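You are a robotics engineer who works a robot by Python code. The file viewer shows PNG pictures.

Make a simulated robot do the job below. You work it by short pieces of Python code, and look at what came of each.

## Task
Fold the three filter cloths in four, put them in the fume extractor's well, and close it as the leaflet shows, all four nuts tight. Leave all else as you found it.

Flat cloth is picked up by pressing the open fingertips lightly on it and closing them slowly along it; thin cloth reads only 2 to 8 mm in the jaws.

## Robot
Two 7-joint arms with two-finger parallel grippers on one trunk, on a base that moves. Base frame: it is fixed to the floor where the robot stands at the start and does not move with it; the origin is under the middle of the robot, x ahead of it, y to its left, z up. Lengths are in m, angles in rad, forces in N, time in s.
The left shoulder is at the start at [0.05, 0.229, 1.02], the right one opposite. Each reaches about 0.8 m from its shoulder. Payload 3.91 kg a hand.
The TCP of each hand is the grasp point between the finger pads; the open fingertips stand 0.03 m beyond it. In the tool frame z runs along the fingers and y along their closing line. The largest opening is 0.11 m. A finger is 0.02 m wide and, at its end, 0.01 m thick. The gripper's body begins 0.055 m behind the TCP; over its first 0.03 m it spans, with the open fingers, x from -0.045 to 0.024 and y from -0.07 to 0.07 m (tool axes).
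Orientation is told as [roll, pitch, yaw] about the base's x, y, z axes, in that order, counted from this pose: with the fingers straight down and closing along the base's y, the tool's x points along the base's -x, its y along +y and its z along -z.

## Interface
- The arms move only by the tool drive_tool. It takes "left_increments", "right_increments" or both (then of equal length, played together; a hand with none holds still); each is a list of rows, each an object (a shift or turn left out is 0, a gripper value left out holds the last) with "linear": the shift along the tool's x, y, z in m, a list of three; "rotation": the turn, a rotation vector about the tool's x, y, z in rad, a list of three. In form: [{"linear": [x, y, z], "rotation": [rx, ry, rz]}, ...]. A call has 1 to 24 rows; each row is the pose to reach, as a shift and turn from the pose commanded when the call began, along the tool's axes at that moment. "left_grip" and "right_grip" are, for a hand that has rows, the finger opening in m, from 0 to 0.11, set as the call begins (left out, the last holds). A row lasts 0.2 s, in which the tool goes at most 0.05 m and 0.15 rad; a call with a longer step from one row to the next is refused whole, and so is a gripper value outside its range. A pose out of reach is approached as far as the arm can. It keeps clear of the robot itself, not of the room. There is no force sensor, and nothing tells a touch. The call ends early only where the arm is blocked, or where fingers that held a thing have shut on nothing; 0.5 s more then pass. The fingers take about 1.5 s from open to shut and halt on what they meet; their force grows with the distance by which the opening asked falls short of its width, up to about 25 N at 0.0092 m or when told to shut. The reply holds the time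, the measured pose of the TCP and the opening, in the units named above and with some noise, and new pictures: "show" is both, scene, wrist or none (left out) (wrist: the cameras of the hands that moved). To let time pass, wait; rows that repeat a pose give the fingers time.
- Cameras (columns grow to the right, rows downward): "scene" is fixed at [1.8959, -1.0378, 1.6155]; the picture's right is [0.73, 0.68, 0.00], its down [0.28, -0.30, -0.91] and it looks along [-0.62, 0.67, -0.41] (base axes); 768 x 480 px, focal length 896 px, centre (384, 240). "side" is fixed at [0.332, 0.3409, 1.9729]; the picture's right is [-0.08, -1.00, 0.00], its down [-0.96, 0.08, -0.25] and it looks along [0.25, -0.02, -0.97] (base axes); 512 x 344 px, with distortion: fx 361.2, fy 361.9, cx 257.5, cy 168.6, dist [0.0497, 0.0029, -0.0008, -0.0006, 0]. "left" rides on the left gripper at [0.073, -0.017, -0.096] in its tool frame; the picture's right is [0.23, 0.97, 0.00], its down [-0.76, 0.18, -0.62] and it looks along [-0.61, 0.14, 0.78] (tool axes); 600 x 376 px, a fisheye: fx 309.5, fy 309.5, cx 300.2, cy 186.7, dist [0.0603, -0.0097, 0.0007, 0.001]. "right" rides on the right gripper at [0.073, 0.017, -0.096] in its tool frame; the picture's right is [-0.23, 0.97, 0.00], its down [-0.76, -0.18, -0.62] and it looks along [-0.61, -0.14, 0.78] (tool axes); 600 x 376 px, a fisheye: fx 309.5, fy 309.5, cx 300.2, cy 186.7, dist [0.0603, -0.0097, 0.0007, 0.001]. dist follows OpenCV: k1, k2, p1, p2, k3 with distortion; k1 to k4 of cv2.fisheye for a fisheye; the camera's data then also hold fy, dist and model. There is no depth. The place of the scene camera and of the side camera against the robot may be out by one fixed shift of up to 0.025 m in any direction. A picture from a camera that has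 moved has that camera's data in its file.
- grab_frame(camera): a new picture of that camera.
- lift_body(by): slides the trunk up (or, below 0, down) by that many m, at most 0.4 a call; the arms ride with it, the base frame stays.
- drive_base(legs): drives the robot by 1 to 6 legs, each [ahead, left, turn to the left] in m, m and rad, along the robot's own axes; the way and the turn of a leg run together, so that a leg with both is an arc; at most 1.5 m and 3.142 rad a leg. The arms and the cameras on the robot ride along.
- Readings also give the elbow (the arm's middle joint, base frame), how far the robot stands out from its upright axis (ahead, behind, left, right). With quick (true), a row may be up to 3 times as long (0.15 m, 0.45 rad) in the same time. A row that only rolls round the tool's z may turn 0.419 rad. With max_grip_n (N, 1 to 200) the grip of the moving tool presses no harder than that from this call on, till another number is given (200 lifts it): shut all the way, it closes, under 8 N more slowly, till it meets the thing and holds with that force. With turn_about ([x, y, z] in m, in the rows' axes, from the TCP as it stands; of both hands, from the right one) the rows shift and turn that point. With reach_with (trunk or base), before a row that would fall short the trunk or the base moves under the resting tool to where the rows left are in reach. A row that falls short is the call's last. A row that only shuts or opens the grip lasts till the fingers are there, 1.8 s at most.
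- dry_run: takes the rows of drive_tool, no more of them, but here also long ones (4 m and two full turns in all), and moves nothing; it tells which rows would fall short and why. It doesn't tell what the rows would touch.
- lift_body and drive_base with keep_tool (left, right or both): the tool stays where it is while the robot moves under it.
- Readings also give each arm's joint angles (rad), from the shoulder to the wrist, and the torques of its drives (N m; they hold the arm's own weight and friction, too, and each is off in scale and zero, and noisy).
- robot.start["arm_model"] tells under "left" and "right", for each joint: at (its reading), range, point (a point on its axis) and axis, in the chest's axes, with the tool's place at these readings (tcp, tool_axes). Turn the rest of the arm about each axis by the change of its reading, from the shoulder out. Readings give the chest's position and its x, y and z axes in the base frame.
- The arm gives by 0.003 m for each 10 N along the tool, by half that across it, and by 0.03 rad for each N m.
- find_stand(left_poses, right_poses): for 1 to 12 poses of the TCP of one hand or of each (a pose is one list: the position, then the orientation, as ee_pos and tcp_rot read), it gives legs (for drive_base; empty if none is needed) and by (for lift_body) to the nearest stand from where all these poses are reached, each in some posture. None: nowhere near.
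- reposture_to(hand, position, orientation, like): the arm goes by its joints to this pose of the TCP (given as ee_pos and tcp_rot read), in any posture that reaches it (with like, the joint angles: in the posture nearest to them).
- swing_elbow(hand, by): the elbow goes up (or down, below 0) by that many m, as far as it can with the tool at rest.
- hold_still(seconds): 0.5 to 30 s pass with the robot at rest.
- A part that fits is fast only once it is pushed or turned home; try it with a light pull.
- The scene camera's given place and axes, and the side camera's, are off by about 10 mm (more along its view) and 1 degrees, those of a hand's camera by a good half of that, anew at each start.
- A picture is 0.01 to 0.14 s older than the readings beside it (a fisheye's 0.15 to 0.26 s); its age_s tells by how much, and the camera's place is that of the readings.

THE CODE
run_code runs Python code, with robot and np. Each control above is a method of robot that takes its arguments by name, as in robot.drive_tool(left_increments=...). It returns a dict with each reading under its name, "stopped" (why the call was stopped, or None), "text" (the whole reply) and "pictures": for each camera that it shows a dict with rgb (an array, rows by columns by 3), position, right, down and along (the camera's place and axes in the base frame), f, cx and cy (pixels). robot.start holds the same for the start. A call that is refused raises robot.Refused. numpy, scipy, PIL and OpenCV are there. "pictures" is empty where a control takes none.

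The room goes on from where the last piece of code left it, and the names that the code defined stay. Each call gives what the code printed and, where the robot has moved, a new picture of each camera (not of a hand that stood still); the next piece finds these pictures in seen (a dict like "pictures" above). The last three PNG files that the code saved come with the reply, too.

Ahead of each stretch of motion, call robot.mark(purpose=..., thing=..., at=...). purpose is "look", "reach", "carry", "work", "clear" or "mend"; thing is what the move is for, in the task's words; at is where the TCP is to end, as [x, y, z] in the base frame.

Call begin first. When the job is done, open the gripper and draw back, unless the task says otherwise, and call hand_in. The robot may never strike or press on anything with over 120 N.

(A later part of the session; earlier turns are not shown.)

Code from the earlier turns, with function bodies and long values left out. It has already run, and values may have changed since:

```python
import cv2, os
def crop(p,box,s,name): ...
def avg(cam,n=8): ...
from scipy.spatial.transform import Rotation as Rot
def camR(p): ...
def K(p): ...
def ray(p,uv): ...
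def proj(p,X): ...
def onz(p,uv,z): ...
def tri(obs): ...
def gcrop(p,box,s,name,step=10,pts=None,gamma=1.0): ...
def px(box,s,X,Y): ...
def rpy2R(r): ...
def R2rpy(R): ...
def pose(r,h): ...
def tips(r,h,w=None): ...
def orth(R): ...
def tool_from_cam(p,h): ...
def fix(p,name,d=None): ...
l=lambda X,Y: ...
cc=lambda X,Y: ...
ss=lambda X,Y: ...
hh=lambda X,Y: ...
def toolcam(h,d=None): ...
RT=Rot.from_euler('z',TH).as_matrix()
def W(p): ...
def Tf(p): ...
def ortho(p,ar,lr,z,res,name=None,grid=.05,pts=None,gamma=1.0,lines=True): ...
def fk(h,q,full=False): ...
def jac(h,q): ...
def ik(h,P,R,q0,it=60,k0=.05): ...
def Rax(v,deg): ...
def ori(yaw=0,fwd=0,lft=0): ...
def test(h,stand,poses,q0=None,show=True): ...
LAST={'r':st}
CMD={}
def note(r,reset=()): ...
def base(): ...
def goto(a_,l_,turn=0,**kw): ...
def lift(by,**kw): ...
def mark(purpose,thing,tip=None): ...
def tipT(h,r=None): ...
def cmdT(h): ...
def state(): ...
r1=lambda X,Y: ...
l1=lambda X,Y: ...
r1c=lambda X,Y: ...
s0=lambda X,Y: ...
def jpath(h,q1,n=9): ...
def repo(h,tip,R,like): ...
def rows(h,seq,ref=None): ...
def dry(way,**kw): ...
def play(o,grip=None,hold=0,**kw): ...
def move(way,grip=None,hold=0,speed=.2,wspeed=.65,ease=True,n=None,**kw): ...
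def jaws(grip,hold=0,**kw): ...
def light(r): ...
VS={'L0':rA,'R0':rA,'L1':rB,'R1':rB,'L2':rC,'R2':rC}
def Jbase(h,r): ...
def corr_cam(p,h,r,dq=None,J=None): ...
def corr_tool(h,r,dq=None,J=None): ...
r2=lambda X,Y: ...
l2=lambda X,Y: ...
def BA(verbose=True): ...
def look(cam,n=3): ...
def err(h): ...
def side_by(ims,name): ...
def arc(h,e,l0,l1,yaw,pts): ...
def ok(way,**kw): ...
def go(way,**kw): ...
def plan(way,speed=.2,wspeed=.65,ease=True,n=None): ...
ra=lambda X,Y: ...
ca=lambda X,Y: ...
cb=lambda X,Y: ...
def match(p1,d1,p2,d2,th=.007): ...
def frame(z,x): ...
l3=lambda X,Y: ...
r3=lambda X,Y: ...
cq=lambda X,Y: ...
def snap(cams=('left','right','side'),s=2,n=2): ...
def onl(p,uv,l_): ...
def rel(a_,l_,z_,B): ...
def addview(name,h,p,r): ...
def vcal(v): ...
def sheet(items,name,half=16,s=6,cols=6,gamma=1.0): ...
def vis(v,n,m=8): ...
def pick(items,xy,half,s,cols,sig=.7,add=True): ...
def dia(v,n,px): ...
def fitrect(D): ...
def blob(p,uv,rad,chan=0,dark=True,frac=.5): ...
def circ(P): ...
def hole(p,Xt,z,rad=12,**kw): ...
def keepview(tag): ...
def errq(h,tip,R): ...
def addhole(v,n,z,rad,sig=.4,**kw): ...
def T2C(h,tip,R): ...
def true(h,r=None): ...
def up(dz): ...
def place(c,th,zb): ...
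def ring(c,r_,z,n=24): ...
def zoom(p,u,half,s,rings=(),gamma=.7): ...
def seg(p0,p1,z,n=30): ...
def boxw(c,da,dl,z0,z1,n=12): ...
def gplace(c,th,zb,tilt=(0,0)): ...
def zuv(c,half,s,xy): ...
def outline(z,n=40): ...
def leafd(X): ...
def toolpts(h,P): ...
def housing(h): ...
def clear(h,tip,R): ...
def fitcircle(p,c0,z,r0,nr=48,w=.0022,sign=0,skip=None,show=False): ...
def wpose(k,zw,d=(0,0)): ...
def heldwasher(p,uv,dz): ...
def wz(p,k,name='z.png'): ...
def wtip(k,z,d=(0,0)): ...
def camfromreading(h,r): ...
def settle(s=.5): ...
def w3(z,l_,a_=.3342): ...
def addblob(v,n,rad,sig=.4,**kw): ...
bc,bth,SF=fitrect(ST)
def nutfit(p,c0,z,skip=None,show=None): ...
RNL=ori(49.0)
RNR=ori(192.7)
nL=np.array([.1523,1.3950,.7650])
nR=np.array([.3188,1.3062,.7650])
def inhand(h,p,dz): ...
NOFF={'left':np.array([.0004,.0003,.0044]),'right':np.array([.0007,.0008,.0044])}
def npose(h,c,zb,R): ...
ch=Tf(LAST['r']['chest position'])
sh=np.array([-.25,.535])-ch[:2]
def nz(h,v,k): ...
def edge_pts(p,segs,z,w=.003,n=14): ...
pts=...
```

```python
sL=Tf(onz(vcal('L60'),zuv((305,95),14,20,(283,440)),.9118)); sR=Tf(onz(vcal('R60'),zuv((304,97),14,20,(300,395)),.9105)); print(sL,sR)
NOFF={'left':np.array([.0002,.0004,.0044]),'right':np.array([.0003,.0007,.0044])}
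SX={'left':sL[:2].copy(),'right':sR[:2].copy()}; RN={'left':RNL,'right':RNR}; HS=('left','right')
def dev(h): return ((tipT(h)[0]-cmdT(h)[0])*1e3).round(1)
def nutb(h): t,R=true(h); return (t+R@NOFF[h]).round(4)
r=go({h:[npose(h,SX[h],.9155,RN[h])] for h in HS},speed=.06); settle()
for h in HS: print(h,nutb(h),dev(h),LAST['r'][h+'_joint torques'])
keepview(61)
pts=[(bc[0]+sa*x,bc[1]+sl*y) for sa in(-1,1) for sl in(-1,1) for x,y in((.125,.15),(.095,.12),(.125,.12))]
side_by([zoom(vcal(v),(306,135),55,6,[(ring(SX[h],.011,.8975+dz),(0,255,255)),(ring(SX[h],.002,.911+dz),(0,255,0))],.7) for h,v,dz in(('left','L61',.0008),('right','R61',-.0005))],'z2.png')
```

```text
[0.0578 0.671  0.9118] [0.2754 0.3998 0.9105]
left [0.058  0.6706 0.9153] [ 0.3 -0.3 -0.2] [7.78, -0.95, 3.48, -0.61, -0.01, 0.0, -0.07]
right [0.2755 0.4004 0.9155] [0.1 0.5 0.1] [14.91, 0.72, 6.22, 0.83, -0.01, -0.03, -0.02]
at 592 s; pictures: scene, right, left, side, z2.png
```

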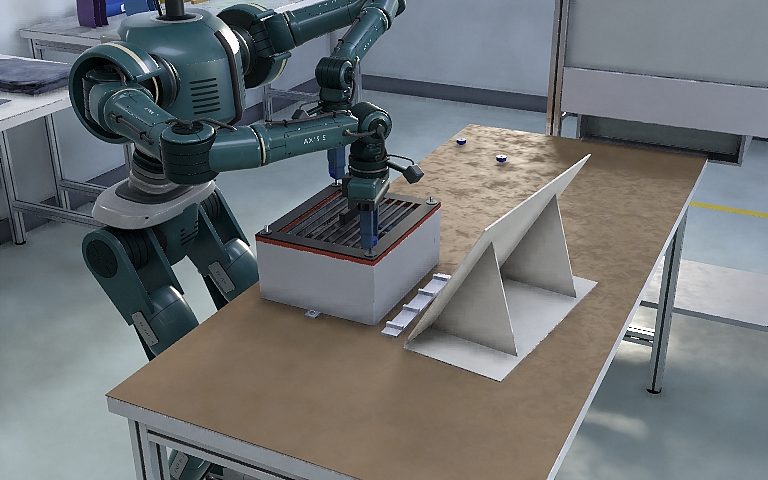

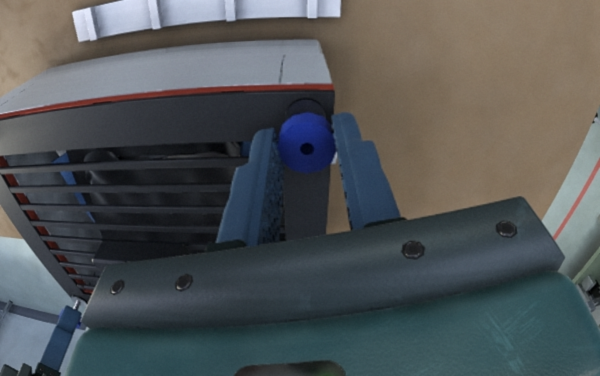

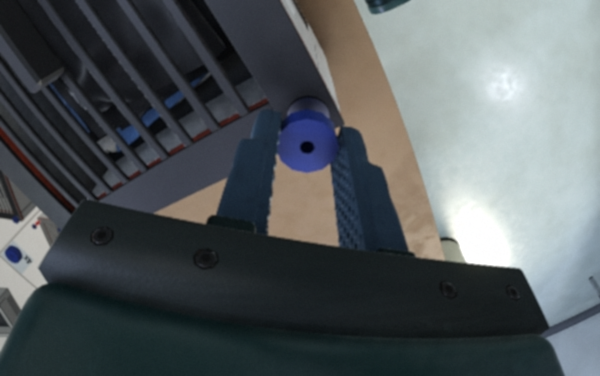

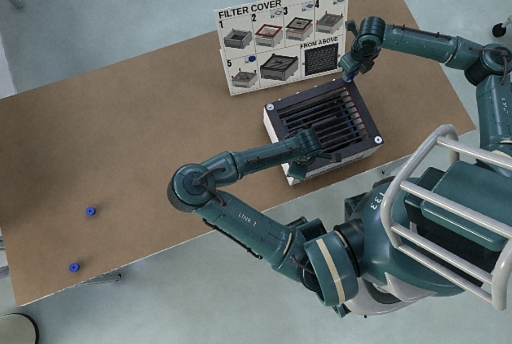

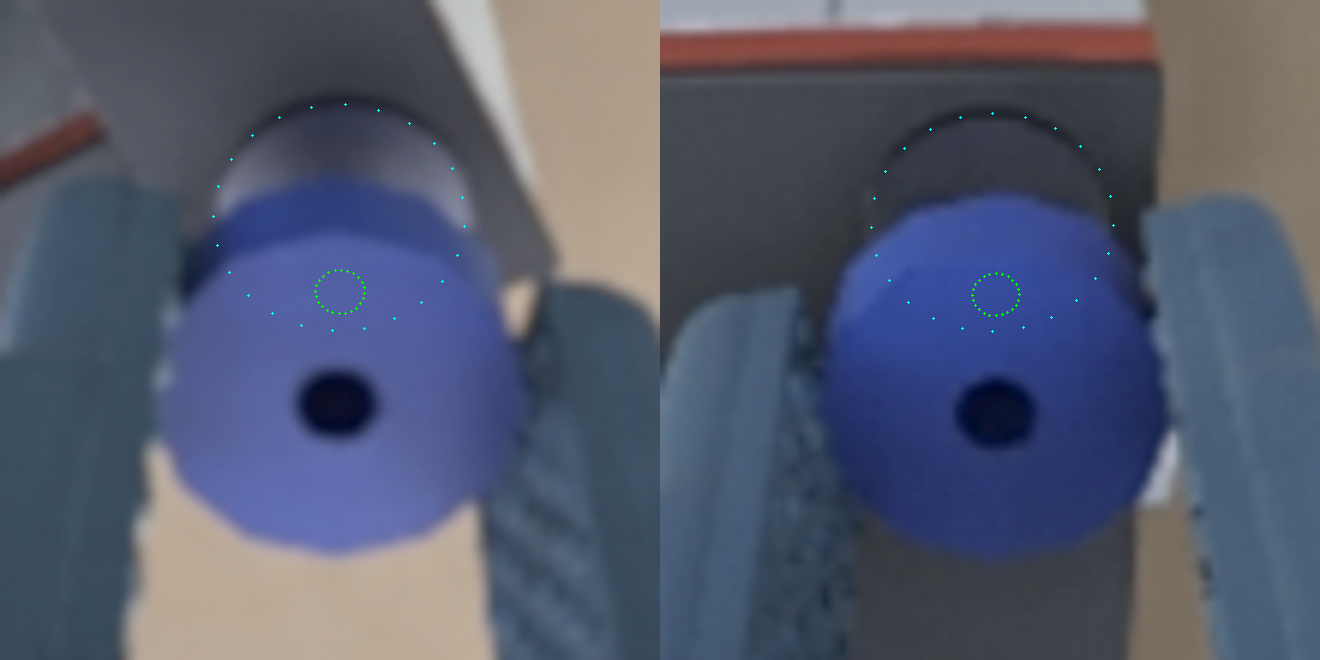

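```python
mark('work','screw the thumb nuts on',[*SF['FR'],.902])
r=go({'left':[npose('left',SX['left']+[-.0001,.0001],.9082,RNL)],'right':[npose('right',SX['right']+[0,-.0002],.9073,RNR)]},speed=.012); settle()
for h in HS: print(h,nutb(h),dev(h),LAST['r'][h+'_joint torques'])
keepview(62)
for h,v in(('left','L62'),('right','R62')): print(h,inhand(h,vcal(v),.0104))
side_by([zoom(vcal(v),(306,135),55,6,[(ring(SX[h],.011,.8975+dz),(0,255,255)),(ring(SX[h],.002,.911+dz),(0,255,0))],.7) for h,v,dz in(('left','L62',.0008),('right','R62',-.0005))],'z2.png')
```

```text
left [0.058  0.6707 0.9082] [ 0.3 -0.4 -0. ] [7.54, -1.52, 3.47, -0.39, -0.04, -0.05, -0.04]
right [0.276  0.3998 0.9073] [0.6 0.2 0.1] [15.08, -0.06, 6.11, 1.06, 0.14, -0.12, -0.03]
left (array([ 0.0004,  0.0003, -0.0104]), np.float64(0.002961515132632579))
right (array([ 0.0004,  0.0008, -0.0104]), np.float64(0.0030092067393135942))
at 594 s; pictures: scene, right, left, side, z2.png
```

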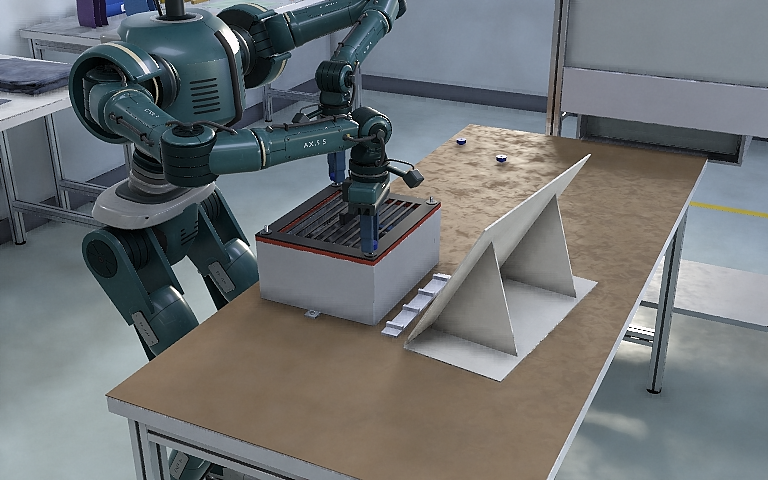

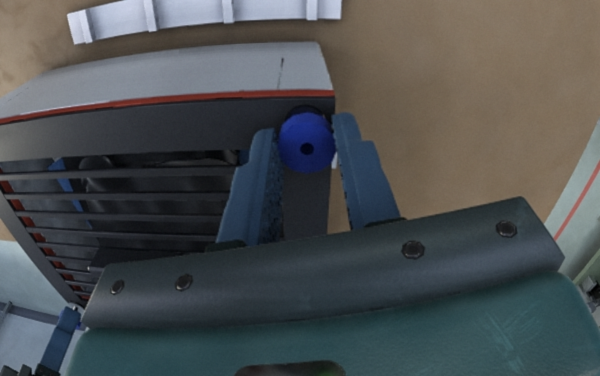

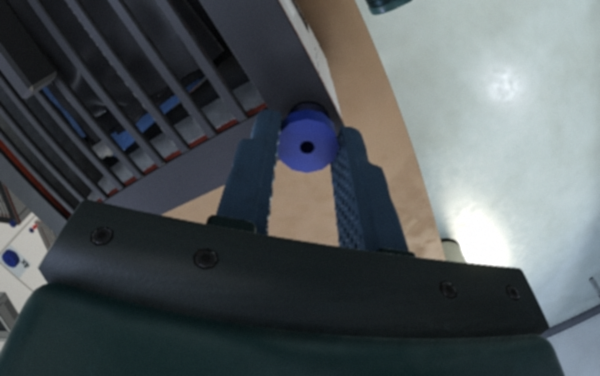

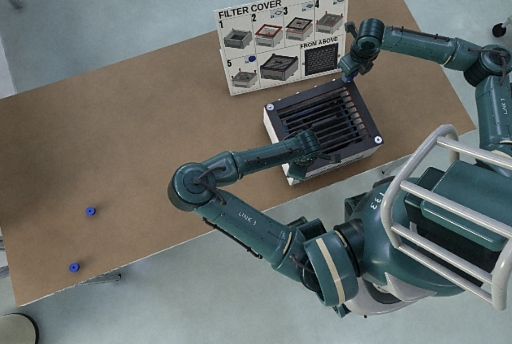

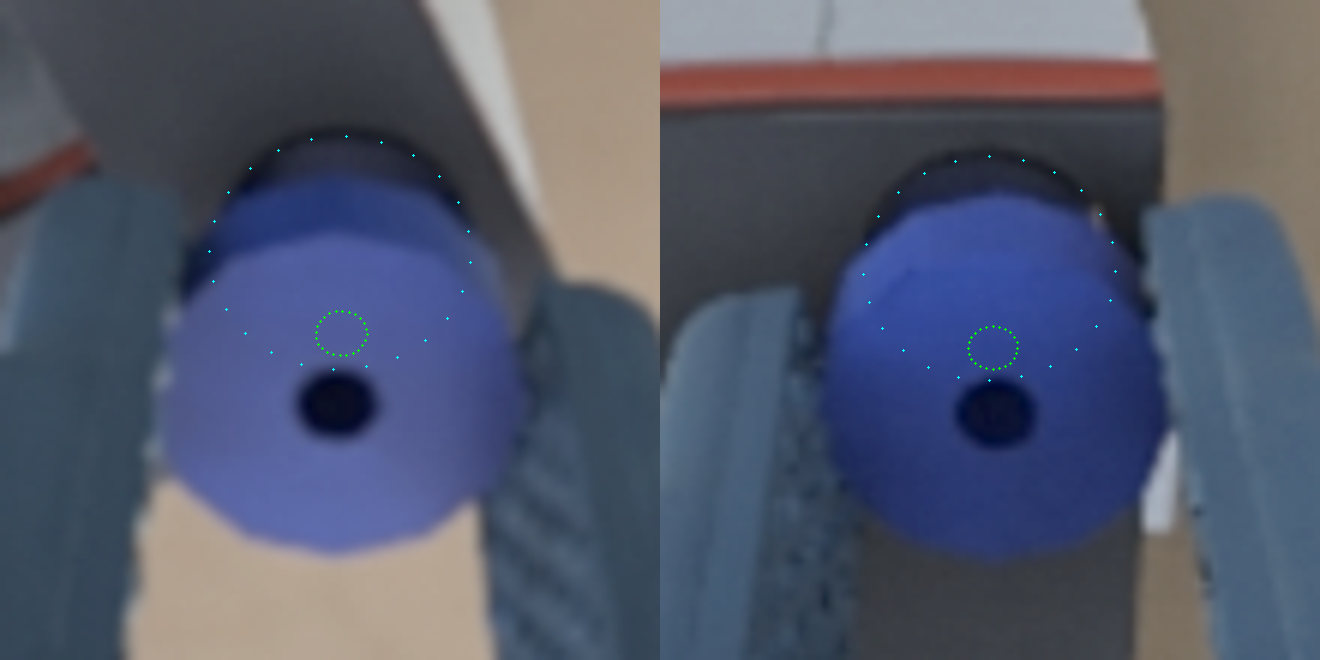

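```python
SX['right']=SX['right']+[.0005,-.0002]
r=go({'left':[npose('left',SX['left']+[-.0001,.0001],.9045,RNL)],'right':[npose('right',SX['right'],.9036,RNR)]},speed=.008); settle()
for h in HS: print(h,nutb(h),dev(h),LAST['r'][h+'_joint torques'])
keepview(63)
for h,v in(('left','L63'),('right','R63')): print(h,inhand(h,vcal(v),.0104))
gcrop(look('scene',4),(320,160,400,275),7,'sc.png',10,gamma=.8)
```

```text
left [0.0576 0.6705 0.9049] [-0.1 -0.5  0.4] [7.42, -0.66, 2.75, -0.89, -0.26, -0.84, -0.04]
right [0.2766 0.4001 0.9047] [0.6 0.4 1.2] [13.66, 0.7, 5.14, 1.31, 0.33, -0.32, -0.03]
left (array([ 0.0008,  0.0003, -0.0104]), np.float64(0.002940970503950044))
right (array([ 0.0005,  0.001 , -0.0104]), np.float64(0.002995111392734723))
at 595 s; pictures: scene, left, side, sc.png
```

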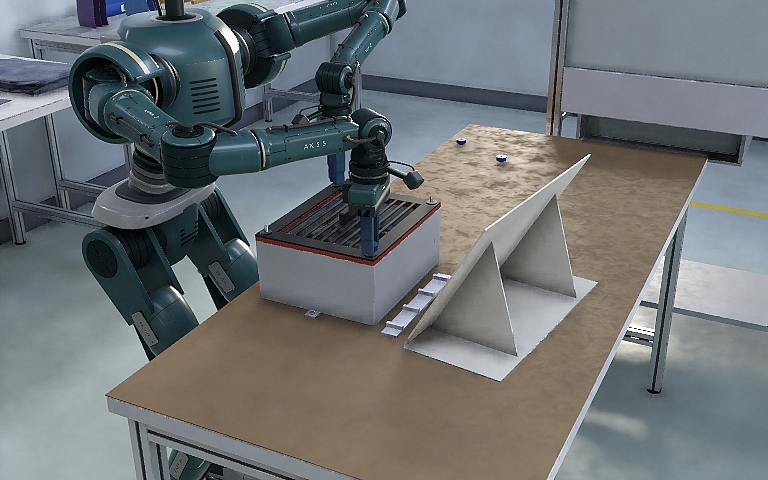

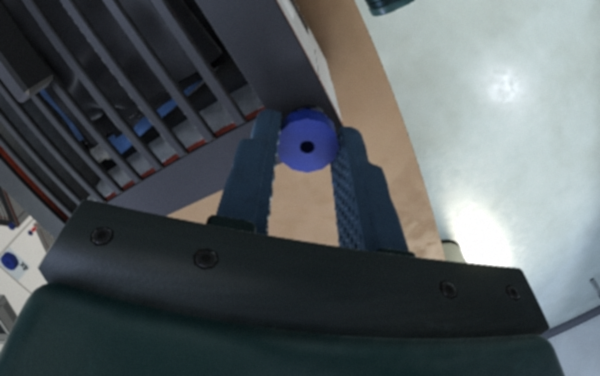

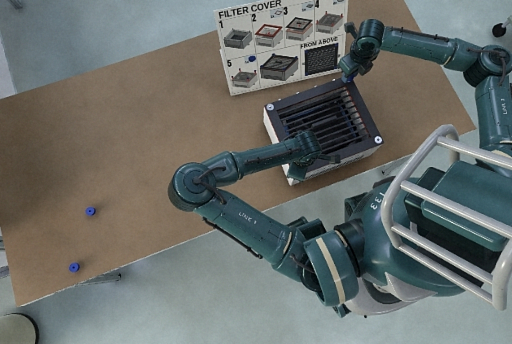

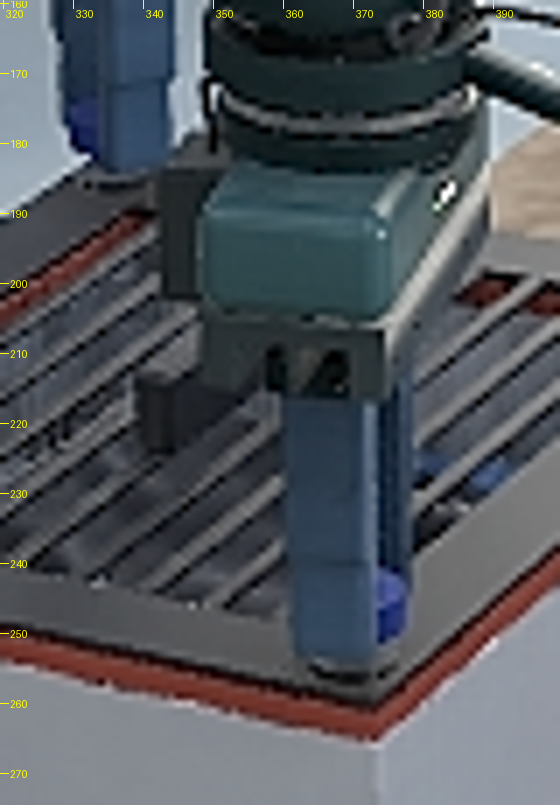

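```python
def roll(deg,dz=0,hs=None,step=.40,grip=None,hold=0,dry=False,**kw):
    """roll the tools about their own z by deg (dict or number; + is clockwise from above), sinking dz"""
    hs=hs or HS; D={h:np.radians(deg[h] if isinstance(deg,dict) else deg) for h in hs}; Z1={h:(dz[h] if isinstance(dz,dict) else dz) for h in hs}
    n=max(1,int(np.ceil(max(abs(v) for v in D.values())/step-1e-6)))
    o={h:[(CMD[h][0]+CMD[h][1][:,2]*Z1[h]*i/n,CMD[h][1]@Rot.from_rotvec([0,0,D[h]*i/n]).as_matrix()) for i in range(1,n+1)] for h in hs}
    args={h+'_increments':[{'linear':[0,0,float(Z1[h]*min(i,n)/n)],'rotation':[0,0,float(D[h]*min(i,n)/n)]} for i in range(1,n+1+hold)] for h in hs}
    if dry: return robot.dry_run(**args)['text']
    if grip is not None:
        for h in hs: args[h+'_grip']=float(grip)
    r=note(robot.drive_tool(**args,**kw))
    for h in hs: CMD[h]=o[h][-1]
    if r['stopped'] or 'short' in r['text'][:300]: print(r['text'][:500])
    return r
def rep(hs=None):
    for h in hs or HS:
        r=LAST['r']; t,R=true(h); lag=np.degrees(Rot.from_matrix(pose(r,h)[1].T@CMD[h][1]).as_rotvec())
        print(h,'t',r['time'],'tip',t.round(4),'dev',dev(h),'lag',lag.round(1),'w',r[h+'_gripper_width'],'j7',r[h+'_joint angles'][6],'tau',r[h+'_joint torques'])
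print(roll(300,dry=True))
roll(0,dz={'left':.001,'right':.0005}); rep()
roll(150,dz=.0004); rep()
keepview(64)
side_by([zoom(vcal(v),(306,135),55,6,[],.7) for v in('L64','R64')],'z2.png')
```

```text
every row is in reach
left t 595.4 tip [0.0581 0.6704 0.9092] dev [-0.1 -0.5  1.3] lag [-0.2 -0.4  0.2] w 0.0264 j7 2.424 tau [6.8, -1.59, 2.48, -0.54, -0.34, -0.74, 0.01]
right t 595.4 tip [0.2761 0.4007 0.9091] dev [0.7 0.4 1.7] lag [0.2 0.1 0.2] w 0.0264 j7 -2.423 tau [13.35, 0.67, 5.12, 1.33, 0.33, -0.3, -0.03]
left t 597.3 tip [0.0574 0.6692 0.9087] dev [-0.7 -1.7  1.2] lag [0.1 0.1 0.3] w 0.0264 j7 -0.18 tau [6.65, -0.38, 2.44, -0.64, -0.39, -0.64, -0.13]
right t 597.3 tip [0.276  0.4006 0.9087] dev [0.5 0.5 1.7] lag [0.  0.  0.2] w 0.0264 j7 0.188 tau [12.35, 0.82, 4.71, 1.35, 0.39, -0.32, -0.03]
at 597 s; pictures: scene, right, left, side, z2.png
```

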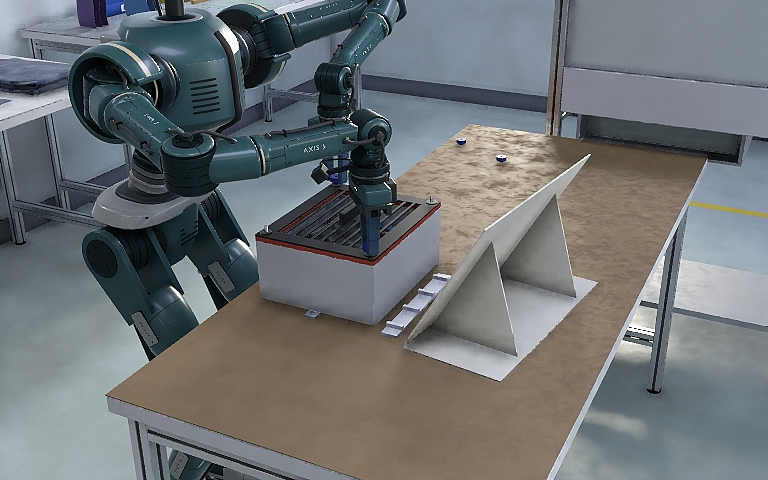

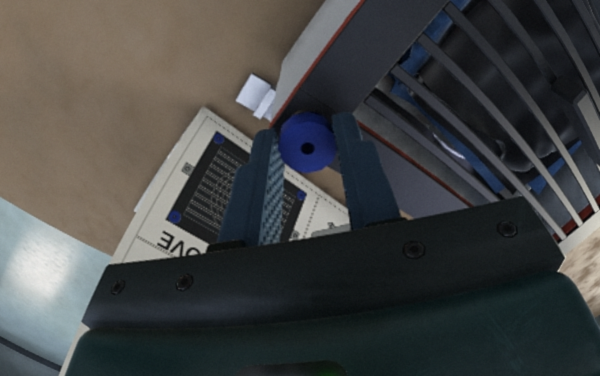

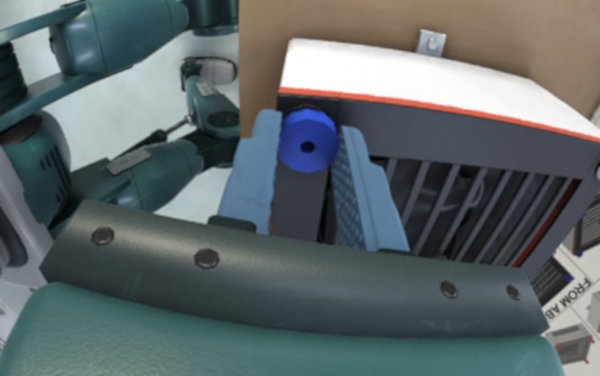

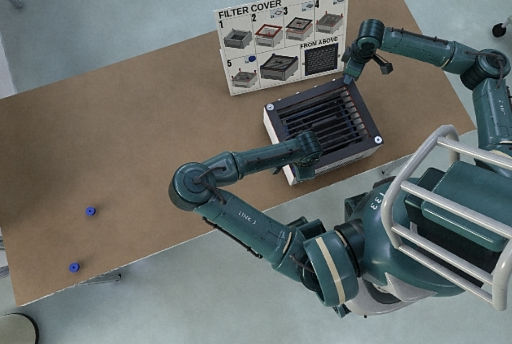

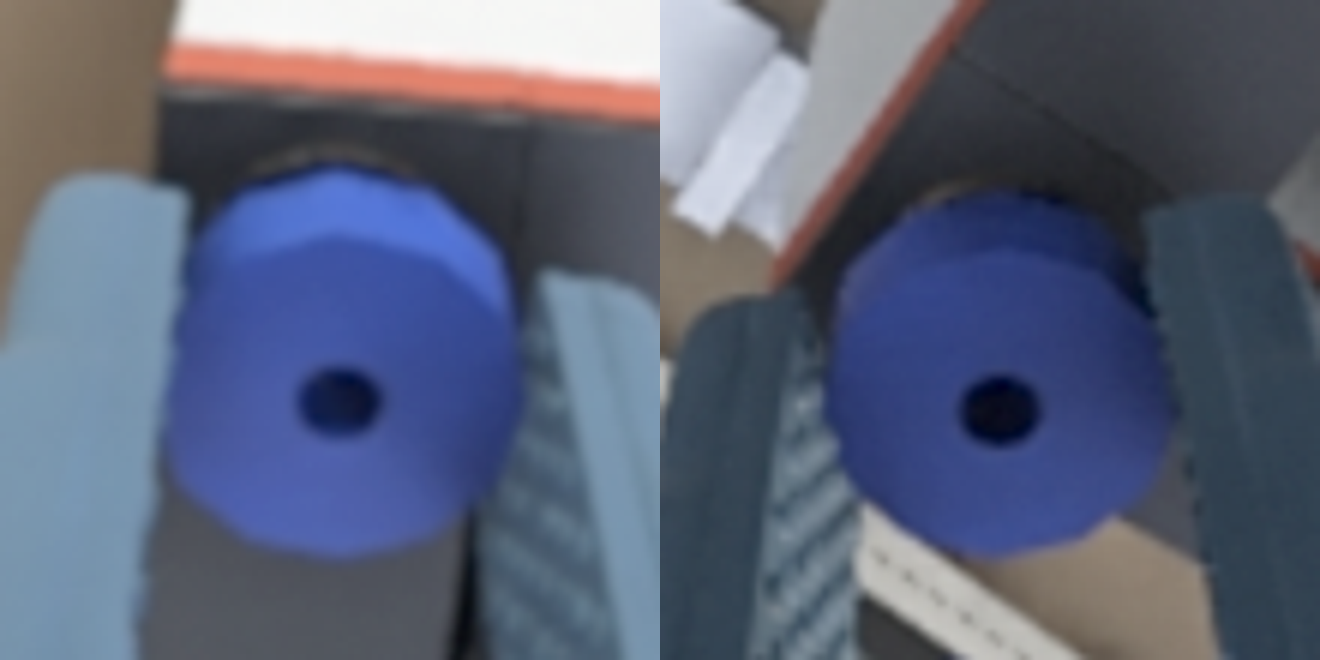

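```python
roll(150,dz=.0002); rep()
keepview(65)
for h,v in(('left','L65'),('right','R65')): print(h,inhand(h,vcal(v),.0104))
print({k:v for k,v in LAST['r'].items() if 'allow' in k})
```

```text
left t 599.1 tip [0.0574 0.6702 0.9085] dev [-0.7 -0.7  1.2] lag [0.1 0.2 0. ] w 0.0264 j7 -2.805 tau [6.96, -0.54, 3.2, -1.07, -0.57, -0.19, -0.1]
right t 599.1 tip [0.2761 0.4008 0.9082] dev [0.6 1.  1.5] lag [ 0.1 -0.1  0.3] w 0.0264 j7 2.798 tau [12.4, 0.86, 4.71, 2.49, 0.49, -0.64, 0.03]
left (array([ 0.0002, -0.0002, -0.0104]), np.float64(0.0030154910876723133))
right (array([-0.    ,  0.0005, -0.0104]), np.float64(0.0030427409612907115))
{"left joints allow a turn about the tool's z of": [0.175, -5.76], "right joints allow a turn about the tool's z of": [0.175, -5.76]}
at 599 s; pictures: scene, right, left, side
```

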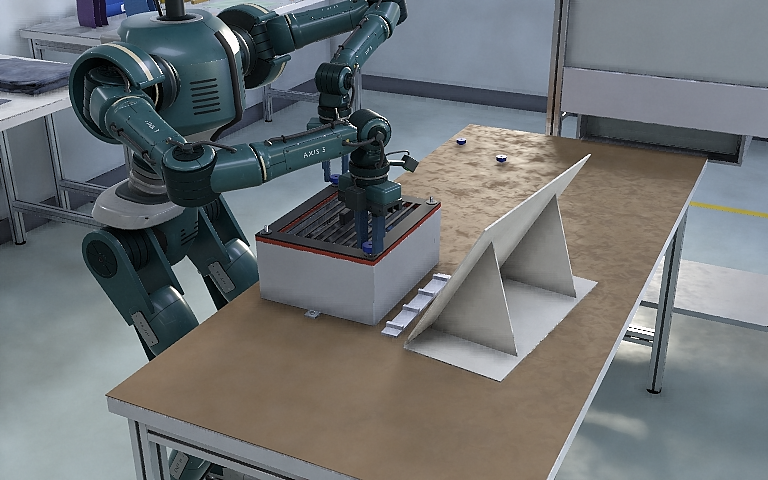

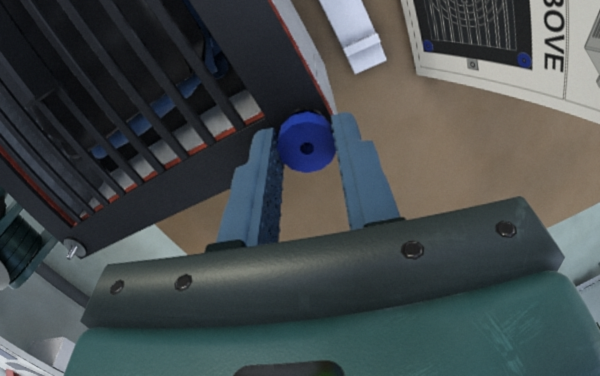

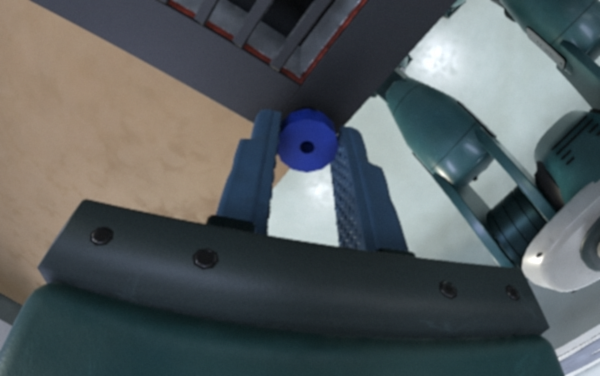

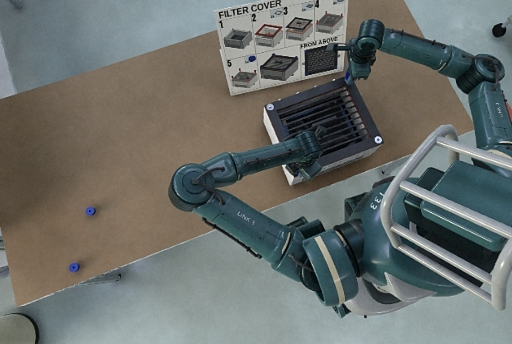

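```python
def shift(d,hs=None,hold=0,grip=None,**kw):
    hs=hs or HS; o={h:[(CMD[h][0]+RT@np.array(d[h] if isinstance(d,dict) else d),CMD[h][1])] for h in hs}
    return play(o,grip,hold,**kw)
shift({'left':[-.0004,-.0008,.003],'right':[.0005,.0006,.0033]},hold=1); rep()
held=all(dev(h)[2]<-.9 for h in HS); print('held',held)
if held:
    shift([0,0,-.0018],grip=.036,hold=2); rep()
    roll(-300); rep()
    keepview(66)
    jaws({h:0. for h in HS}); rep()
    roll(300,dz=.0008); rep()
    side_by([zoom(vcal(v),(306,135),55,6,[],.7) for v in('L66','R66')],'z2.png')
```

```text
left t 599.6 tip [0.0574 0.6702 0.9085] dev [-0.3  0.1 -1.8] lag [0.1 0.2 0. ] w 0.0264 j7 -2.805 tau [9.16, -1.04, 4.71, -0.27, -0.02, -0.26, -0.01]
right t 599.6 tip [0.2762 0.4008 0.9082] dev [ 0.1  0.4 -1.8] lag [ 0.1 -0.   0. ] w 0.0264 j7 2.801 tau [16.25, 1.13, 6.72, 2.22, 0.3, -0.36, -0.01]
held True
left t 600.3 tip [0.0581 0.6703 0.9083] dev [ 0.3  0.2 -0.2] lag [0.1 0.2 0. ] w 0.0363 j7 -2.806 tau [6.97, -1.76, 3.37, -0.24, 0.05, 0.01, -0.05]
right t 600.3 tip [0.2762 0.4008 0.9084] dev [0.1 0.4 0.2] lag [ 0.1 -0.   0. ] w 0.0363 j7 2.8 tau [14.61, 0.0, 5.83, 1.46, 0.04, -0.02, -0.04]
left t 603.6 tip [0.0577 0.6701 0.9084] dev [-0.  -0.  -0.1] lag [-0.2  0.2  0. ] w 0.0363 j7 2.436 tau [7.0, -0.6, 3.34, -0.73, 0.05, 0.1, -0.11]
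right t 603.6 tip [0.2756 0.4012 0.9082] dev [-0.4  0.3 -0.1] lag [0.  0.1 0.2] w 0.0363 j7 -2.421 tau [14.57, 0.35, 6.08, 0.77, -0.01, 0.06, 0.02]
left t 604.6 tip [0.0579 0.67   0.9083] dev [ 0.2 -0.1 -0.2] lag [-0.   0.1  0. ] w 0.0264 j7 2.435 tau [7.27, -0.88, 3.12, -0.34, -0.09, 0.01, -0.05]
right t 604.6 tip [0.2759 0.4006 0.9081] dev [-0.1 -0.2 -0.2] lag [0.2 0.2 0.2] w 0.0264 j7 -2.423 tau [15.14, -1.57, 6.43, 1.14, 0.23, 0.64, -0.03]
left t 607.8 tip [0.0574 0.6702 0.9075] dev [-0.4  0.1 -0.2] lag [ 0.1 -0.   0.3] w 0.0264 j7 -2.801 tau [7.36, -1.55, 3.82, -0.31, -0.2, -0.09, -0.1]
right t 607.8 tip [0.2759 0.4002 0.9072] dev [-0.1 -0.2 -0.2] lag [ 0.1  0.2 -0.1] w 0.0264 j7 2.803 tau [14.32, -1.0, 6.46, 3.03, 0.56, 0.32, 0.05]
at 608 s; pictures: scene, side, z2.png
```

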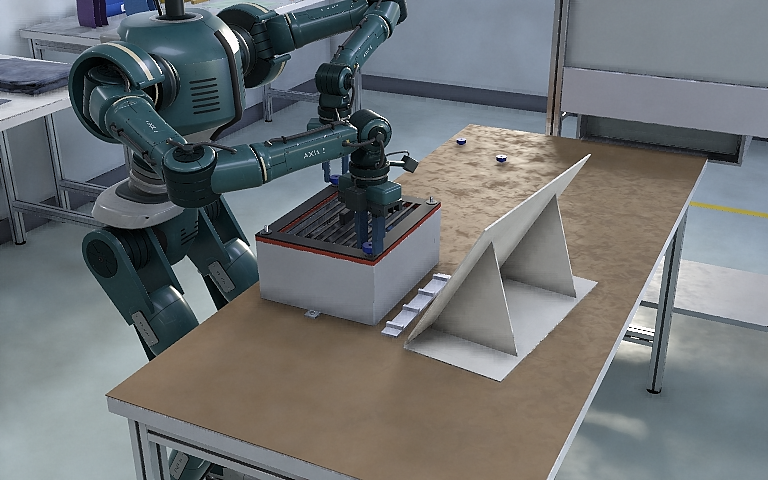

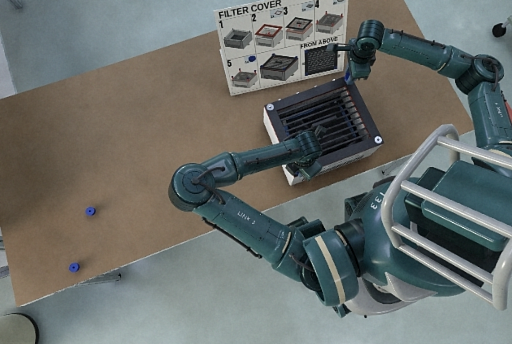

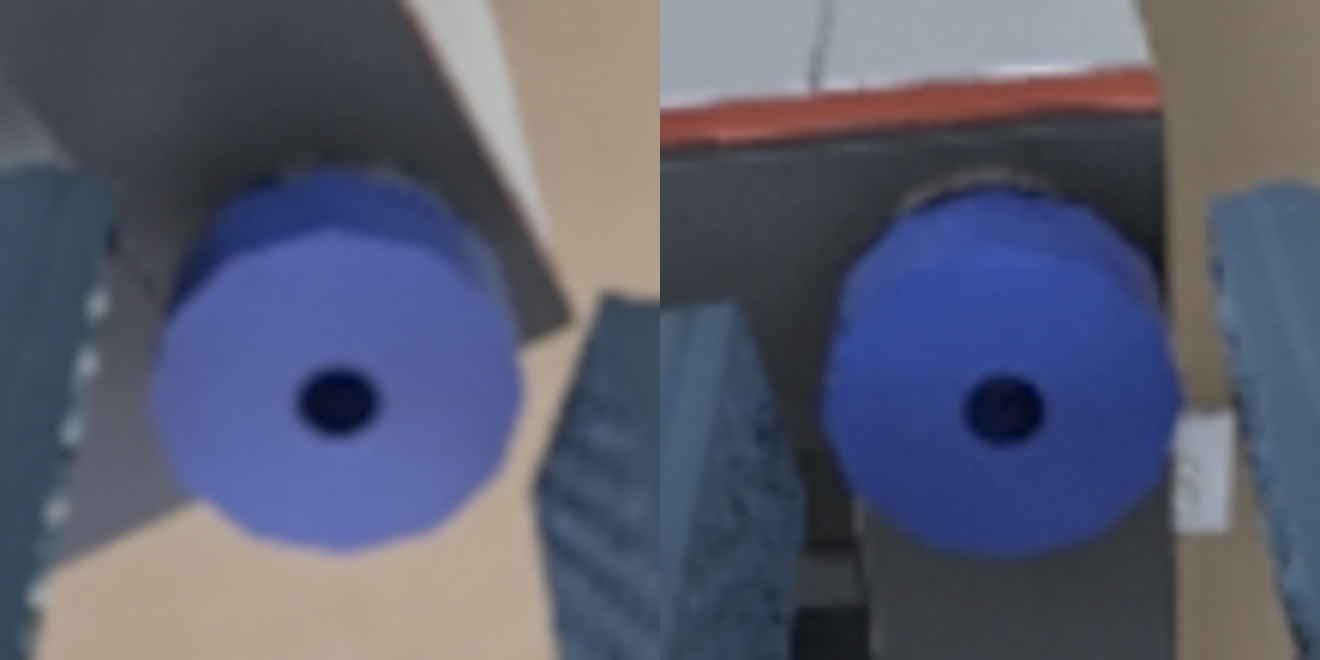

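```python
def stroke(deg=300,back=300,hs=None):
    hs=hs or HS
    jaws({h:.036 for h in hs}); roll(-back,hs=hs); jaws({h:0. for h in hs})
    roll(deg,dz=deg/360*.001,hs=hs); rep(hs)
def tight(h):
    r=LAST['r']; lag=np.degrees(Rot.from_matrix(pose(r,h)[1].T@CMD[h][1]).as_rotvec())[2]
    return abs(r[h+'_joint torques'][6])>.25 or lag>1.2 or r[h+'_gripper_width']>.0268
for i in range(4):
    stroke()
    if any(tight(h) for h in HS): print('resistance'); break
keepview(67)
for h,v in(('left','L67'),('right','R67')): print(h,inhand(h,vcal(v),.0104))
gcrop(look('scene',4),(320,160,400,275),7,'sc.png',10,gamma=.8)
```

```text
left t 616.1 tip [0.0575 0.6704 0.9068] dev [-0.2  0.3 -0.1] lag [ 0.  -0.1 -0.1] w 0.0264 j7 -2.803 tau [7.67, 0.02, 3.42, -0.82, -0.43, -0.53, -0.1]
right t 616.1 tip [0.2764 0.4011 0.9072] dev [0.4 0.7 0.6] lag [-0.  -0.1  0. ] w 0.0264 j7 2.798 tau [15.29, 1.54, 6.38, 0.94, -0.41, -0.38, 0.05]
left t 623.8 tip [0.0575 0.6705 0.9058] dev [-0.3  0.4 -0.2] lag [-0.1  0.2 -0.1] w 0.0264 j7 -2.801 tau [7.85, -1.54, 4.02, -1.02, -0.38, -0.1, -0.12]
right t 623.8 tip [0.276  0.4006 0.9056] dev [ 0.   0.3 -0.2] lag [ 0.1 -0.  -0.1] w 0.0264 j7 2.8 tau [14.7, 0.19, 6.19, 1.95, 0.17, -0.06, -0.01]
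left t 631.7 tip [0.0576 0.6698 0.9052] dev [-0.1 -0.3  0. ] lag [0.1 0.1 0.3] w 0.0264 j7 -2.798 tau [7.55, -0.97, 3.38, -0.88, -0.48, -0.46, -0.18]
right t 631.7 tip [0.2761 0.4007 0.9051] dev [0.1 0.3 0.2] lag [-0.  -0.   0.2] w 0.0267 j7 2.794 tau [14.43, 0.92, 6.2, 1.78, -0.01, -0.18, 0.08]
left t 639.8 tip [0.0576 0.6698 0.9045] dev [-0.1 -0.3  0.1] lag [ 0.1 -0.1  0.1] w 0.027 j7 -2.8 tau [7.76, -0.63, 3.62, -0.73, -0.34, -0.55, -0.29]
right t 639.8 tip [0.2764 0.4014 0.9049] dev [0.4 1.1 0.8] lag [ 0.  -0.1  0.4] w 0.027 j7 2.793 tau [14.48, 0.86, 5.89, 2.26, 0.26, -0.16, 0.2]
resistance
left (array([-0.0005, -0.    , -0.0104]), np.float64(0.003015613505217965))
right (array([-0.0013,  0.0003, -0.0104]), np.float64(0.002696654750405586))
at 640 s; pictures: scene, left, side, sc.png
```

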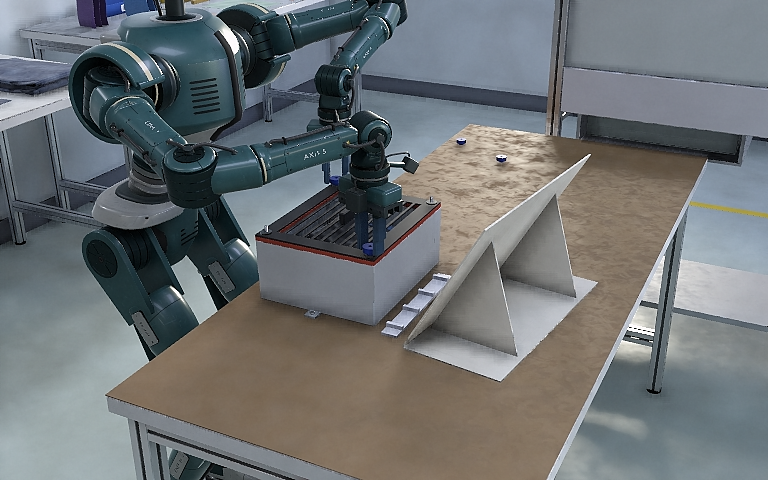

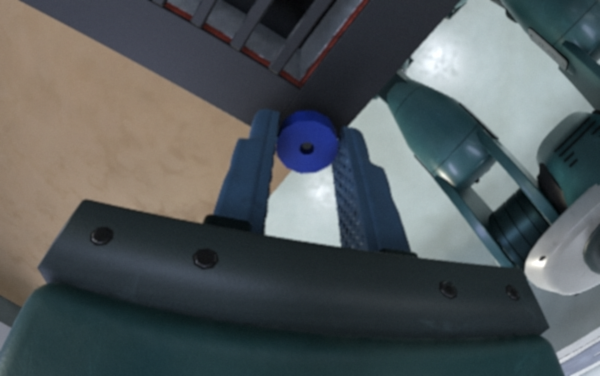

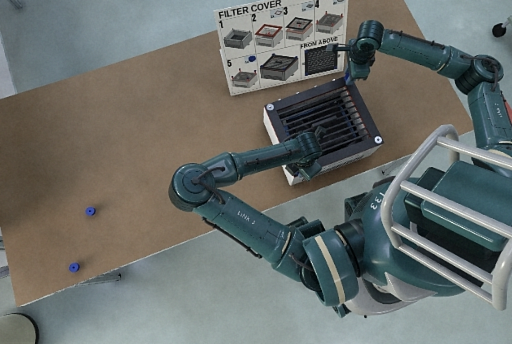

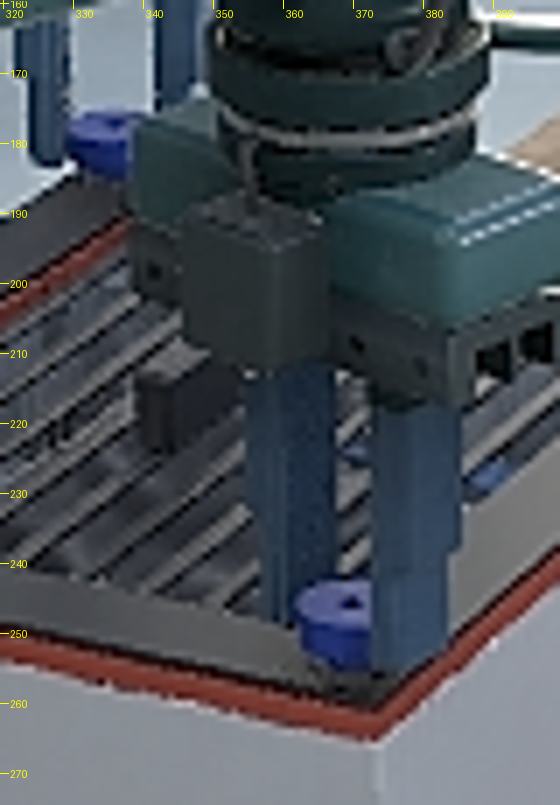

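```python
settle(); rep(); keepview(68)
for h,vs in(('left',('L63','L65','L66','L68')),('right',('R63','R65','R66','R68'))):
    for v in vs:
        p=vcal(v); t,R=true(h,VS[v]); ax=np.arctan2(R[1,0],R[0,0])
        c,af,ph,rs=nutfit(p,t,t[2]+.0104,skip=lambda a:np.cos(a-ax)>-.2)
        print(v,'tip z',t[2].round(4),'nut in hand',(R.T@(np.r_[c,t[2]+.0104]-t)*1e3).round(2),af,'phase rel',round((ph-np.degrees(ax)+15)%30-15,1),rs)
side_by([zoom(vcal(v),(306,140),42,8,[],.6) for v in('L68','R68')],'z2.png')
psc=look('scene',10)
side_by([zoom(psc,proj(psc,W([*SF[k],.903])),14,20,[(ring(SF[k],.014,.9125),(0,255,0)),(ring(SF[k],.011,.8975),(0,255,255))],.6) for k in('NL','FR')]+[zoom(psc,proj(psc,W([*SF['NR'],.903])),14,20,[(ring(SF['NR'],.002,.911,8),(0,255,0)),(ring(SF['NR'],.011,.8975),(0,255,255))],.6)],'z3.png')
```

```text
left t 640.3 tip [0.0576 0.6698 0.9045] dev [-0.1 -0.3  0.1] lag [ 0.1 -0.1 -0. ] w 0.027 j7 -2.801 tau [7.82, -1.36, 3.5, -0.82, -0.32, -0.55, -0.29]
right t 640.3 tip [0.2763 0.4014 0.9049] dev [0.3 1.  0.8] lag [ 0.  -0.   0.3] w 0.027 j7 2.794 tau [14.8, 0.44, 5.58, 2.11, 0.18, -0.31, 0.15]
L63 tip z 0.9093 nut in hand [ -0.69   0.35 -10.41] 0.0259 phase rel 2.4 0.167
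L65 tip z 0.9085 nut in hand [  0.45  -0.2  -10.4 ] 0.0247 phase rel -12.3 0.237
L66 tip z 0.9084 nut in hand [ -0.31   0.83 -10.4 ] 0.0272 phase rel 0.8 0.113
L68 tip z 0.9045 nut in hand [  0.09  -0.26 -10.4 ] 0.0251 phase rel -8.8 0.218
R63 tip z 0.9091 nut in hand [  1.08   1.42 -10.4 ] 0.0275 phase rel -2.7 0.117
R65 tip z 0.9082 nut in hand [ -2.15  -0.18 -10.4 ] 0.0242 phase rel 6.1 0.245
R66 tip z 0.9082 nut in hand [  0.41   1.36 -10.4 ] 0.0266 phase rel 5.9 0.118
R68 tip z 0.9049 nut in hand [ -2.82  -0.13 -10.4 ] 0.0243 phase rel -13.7 0.185
at 640 s; pictures: scene, side, z2.png, z3.png
```

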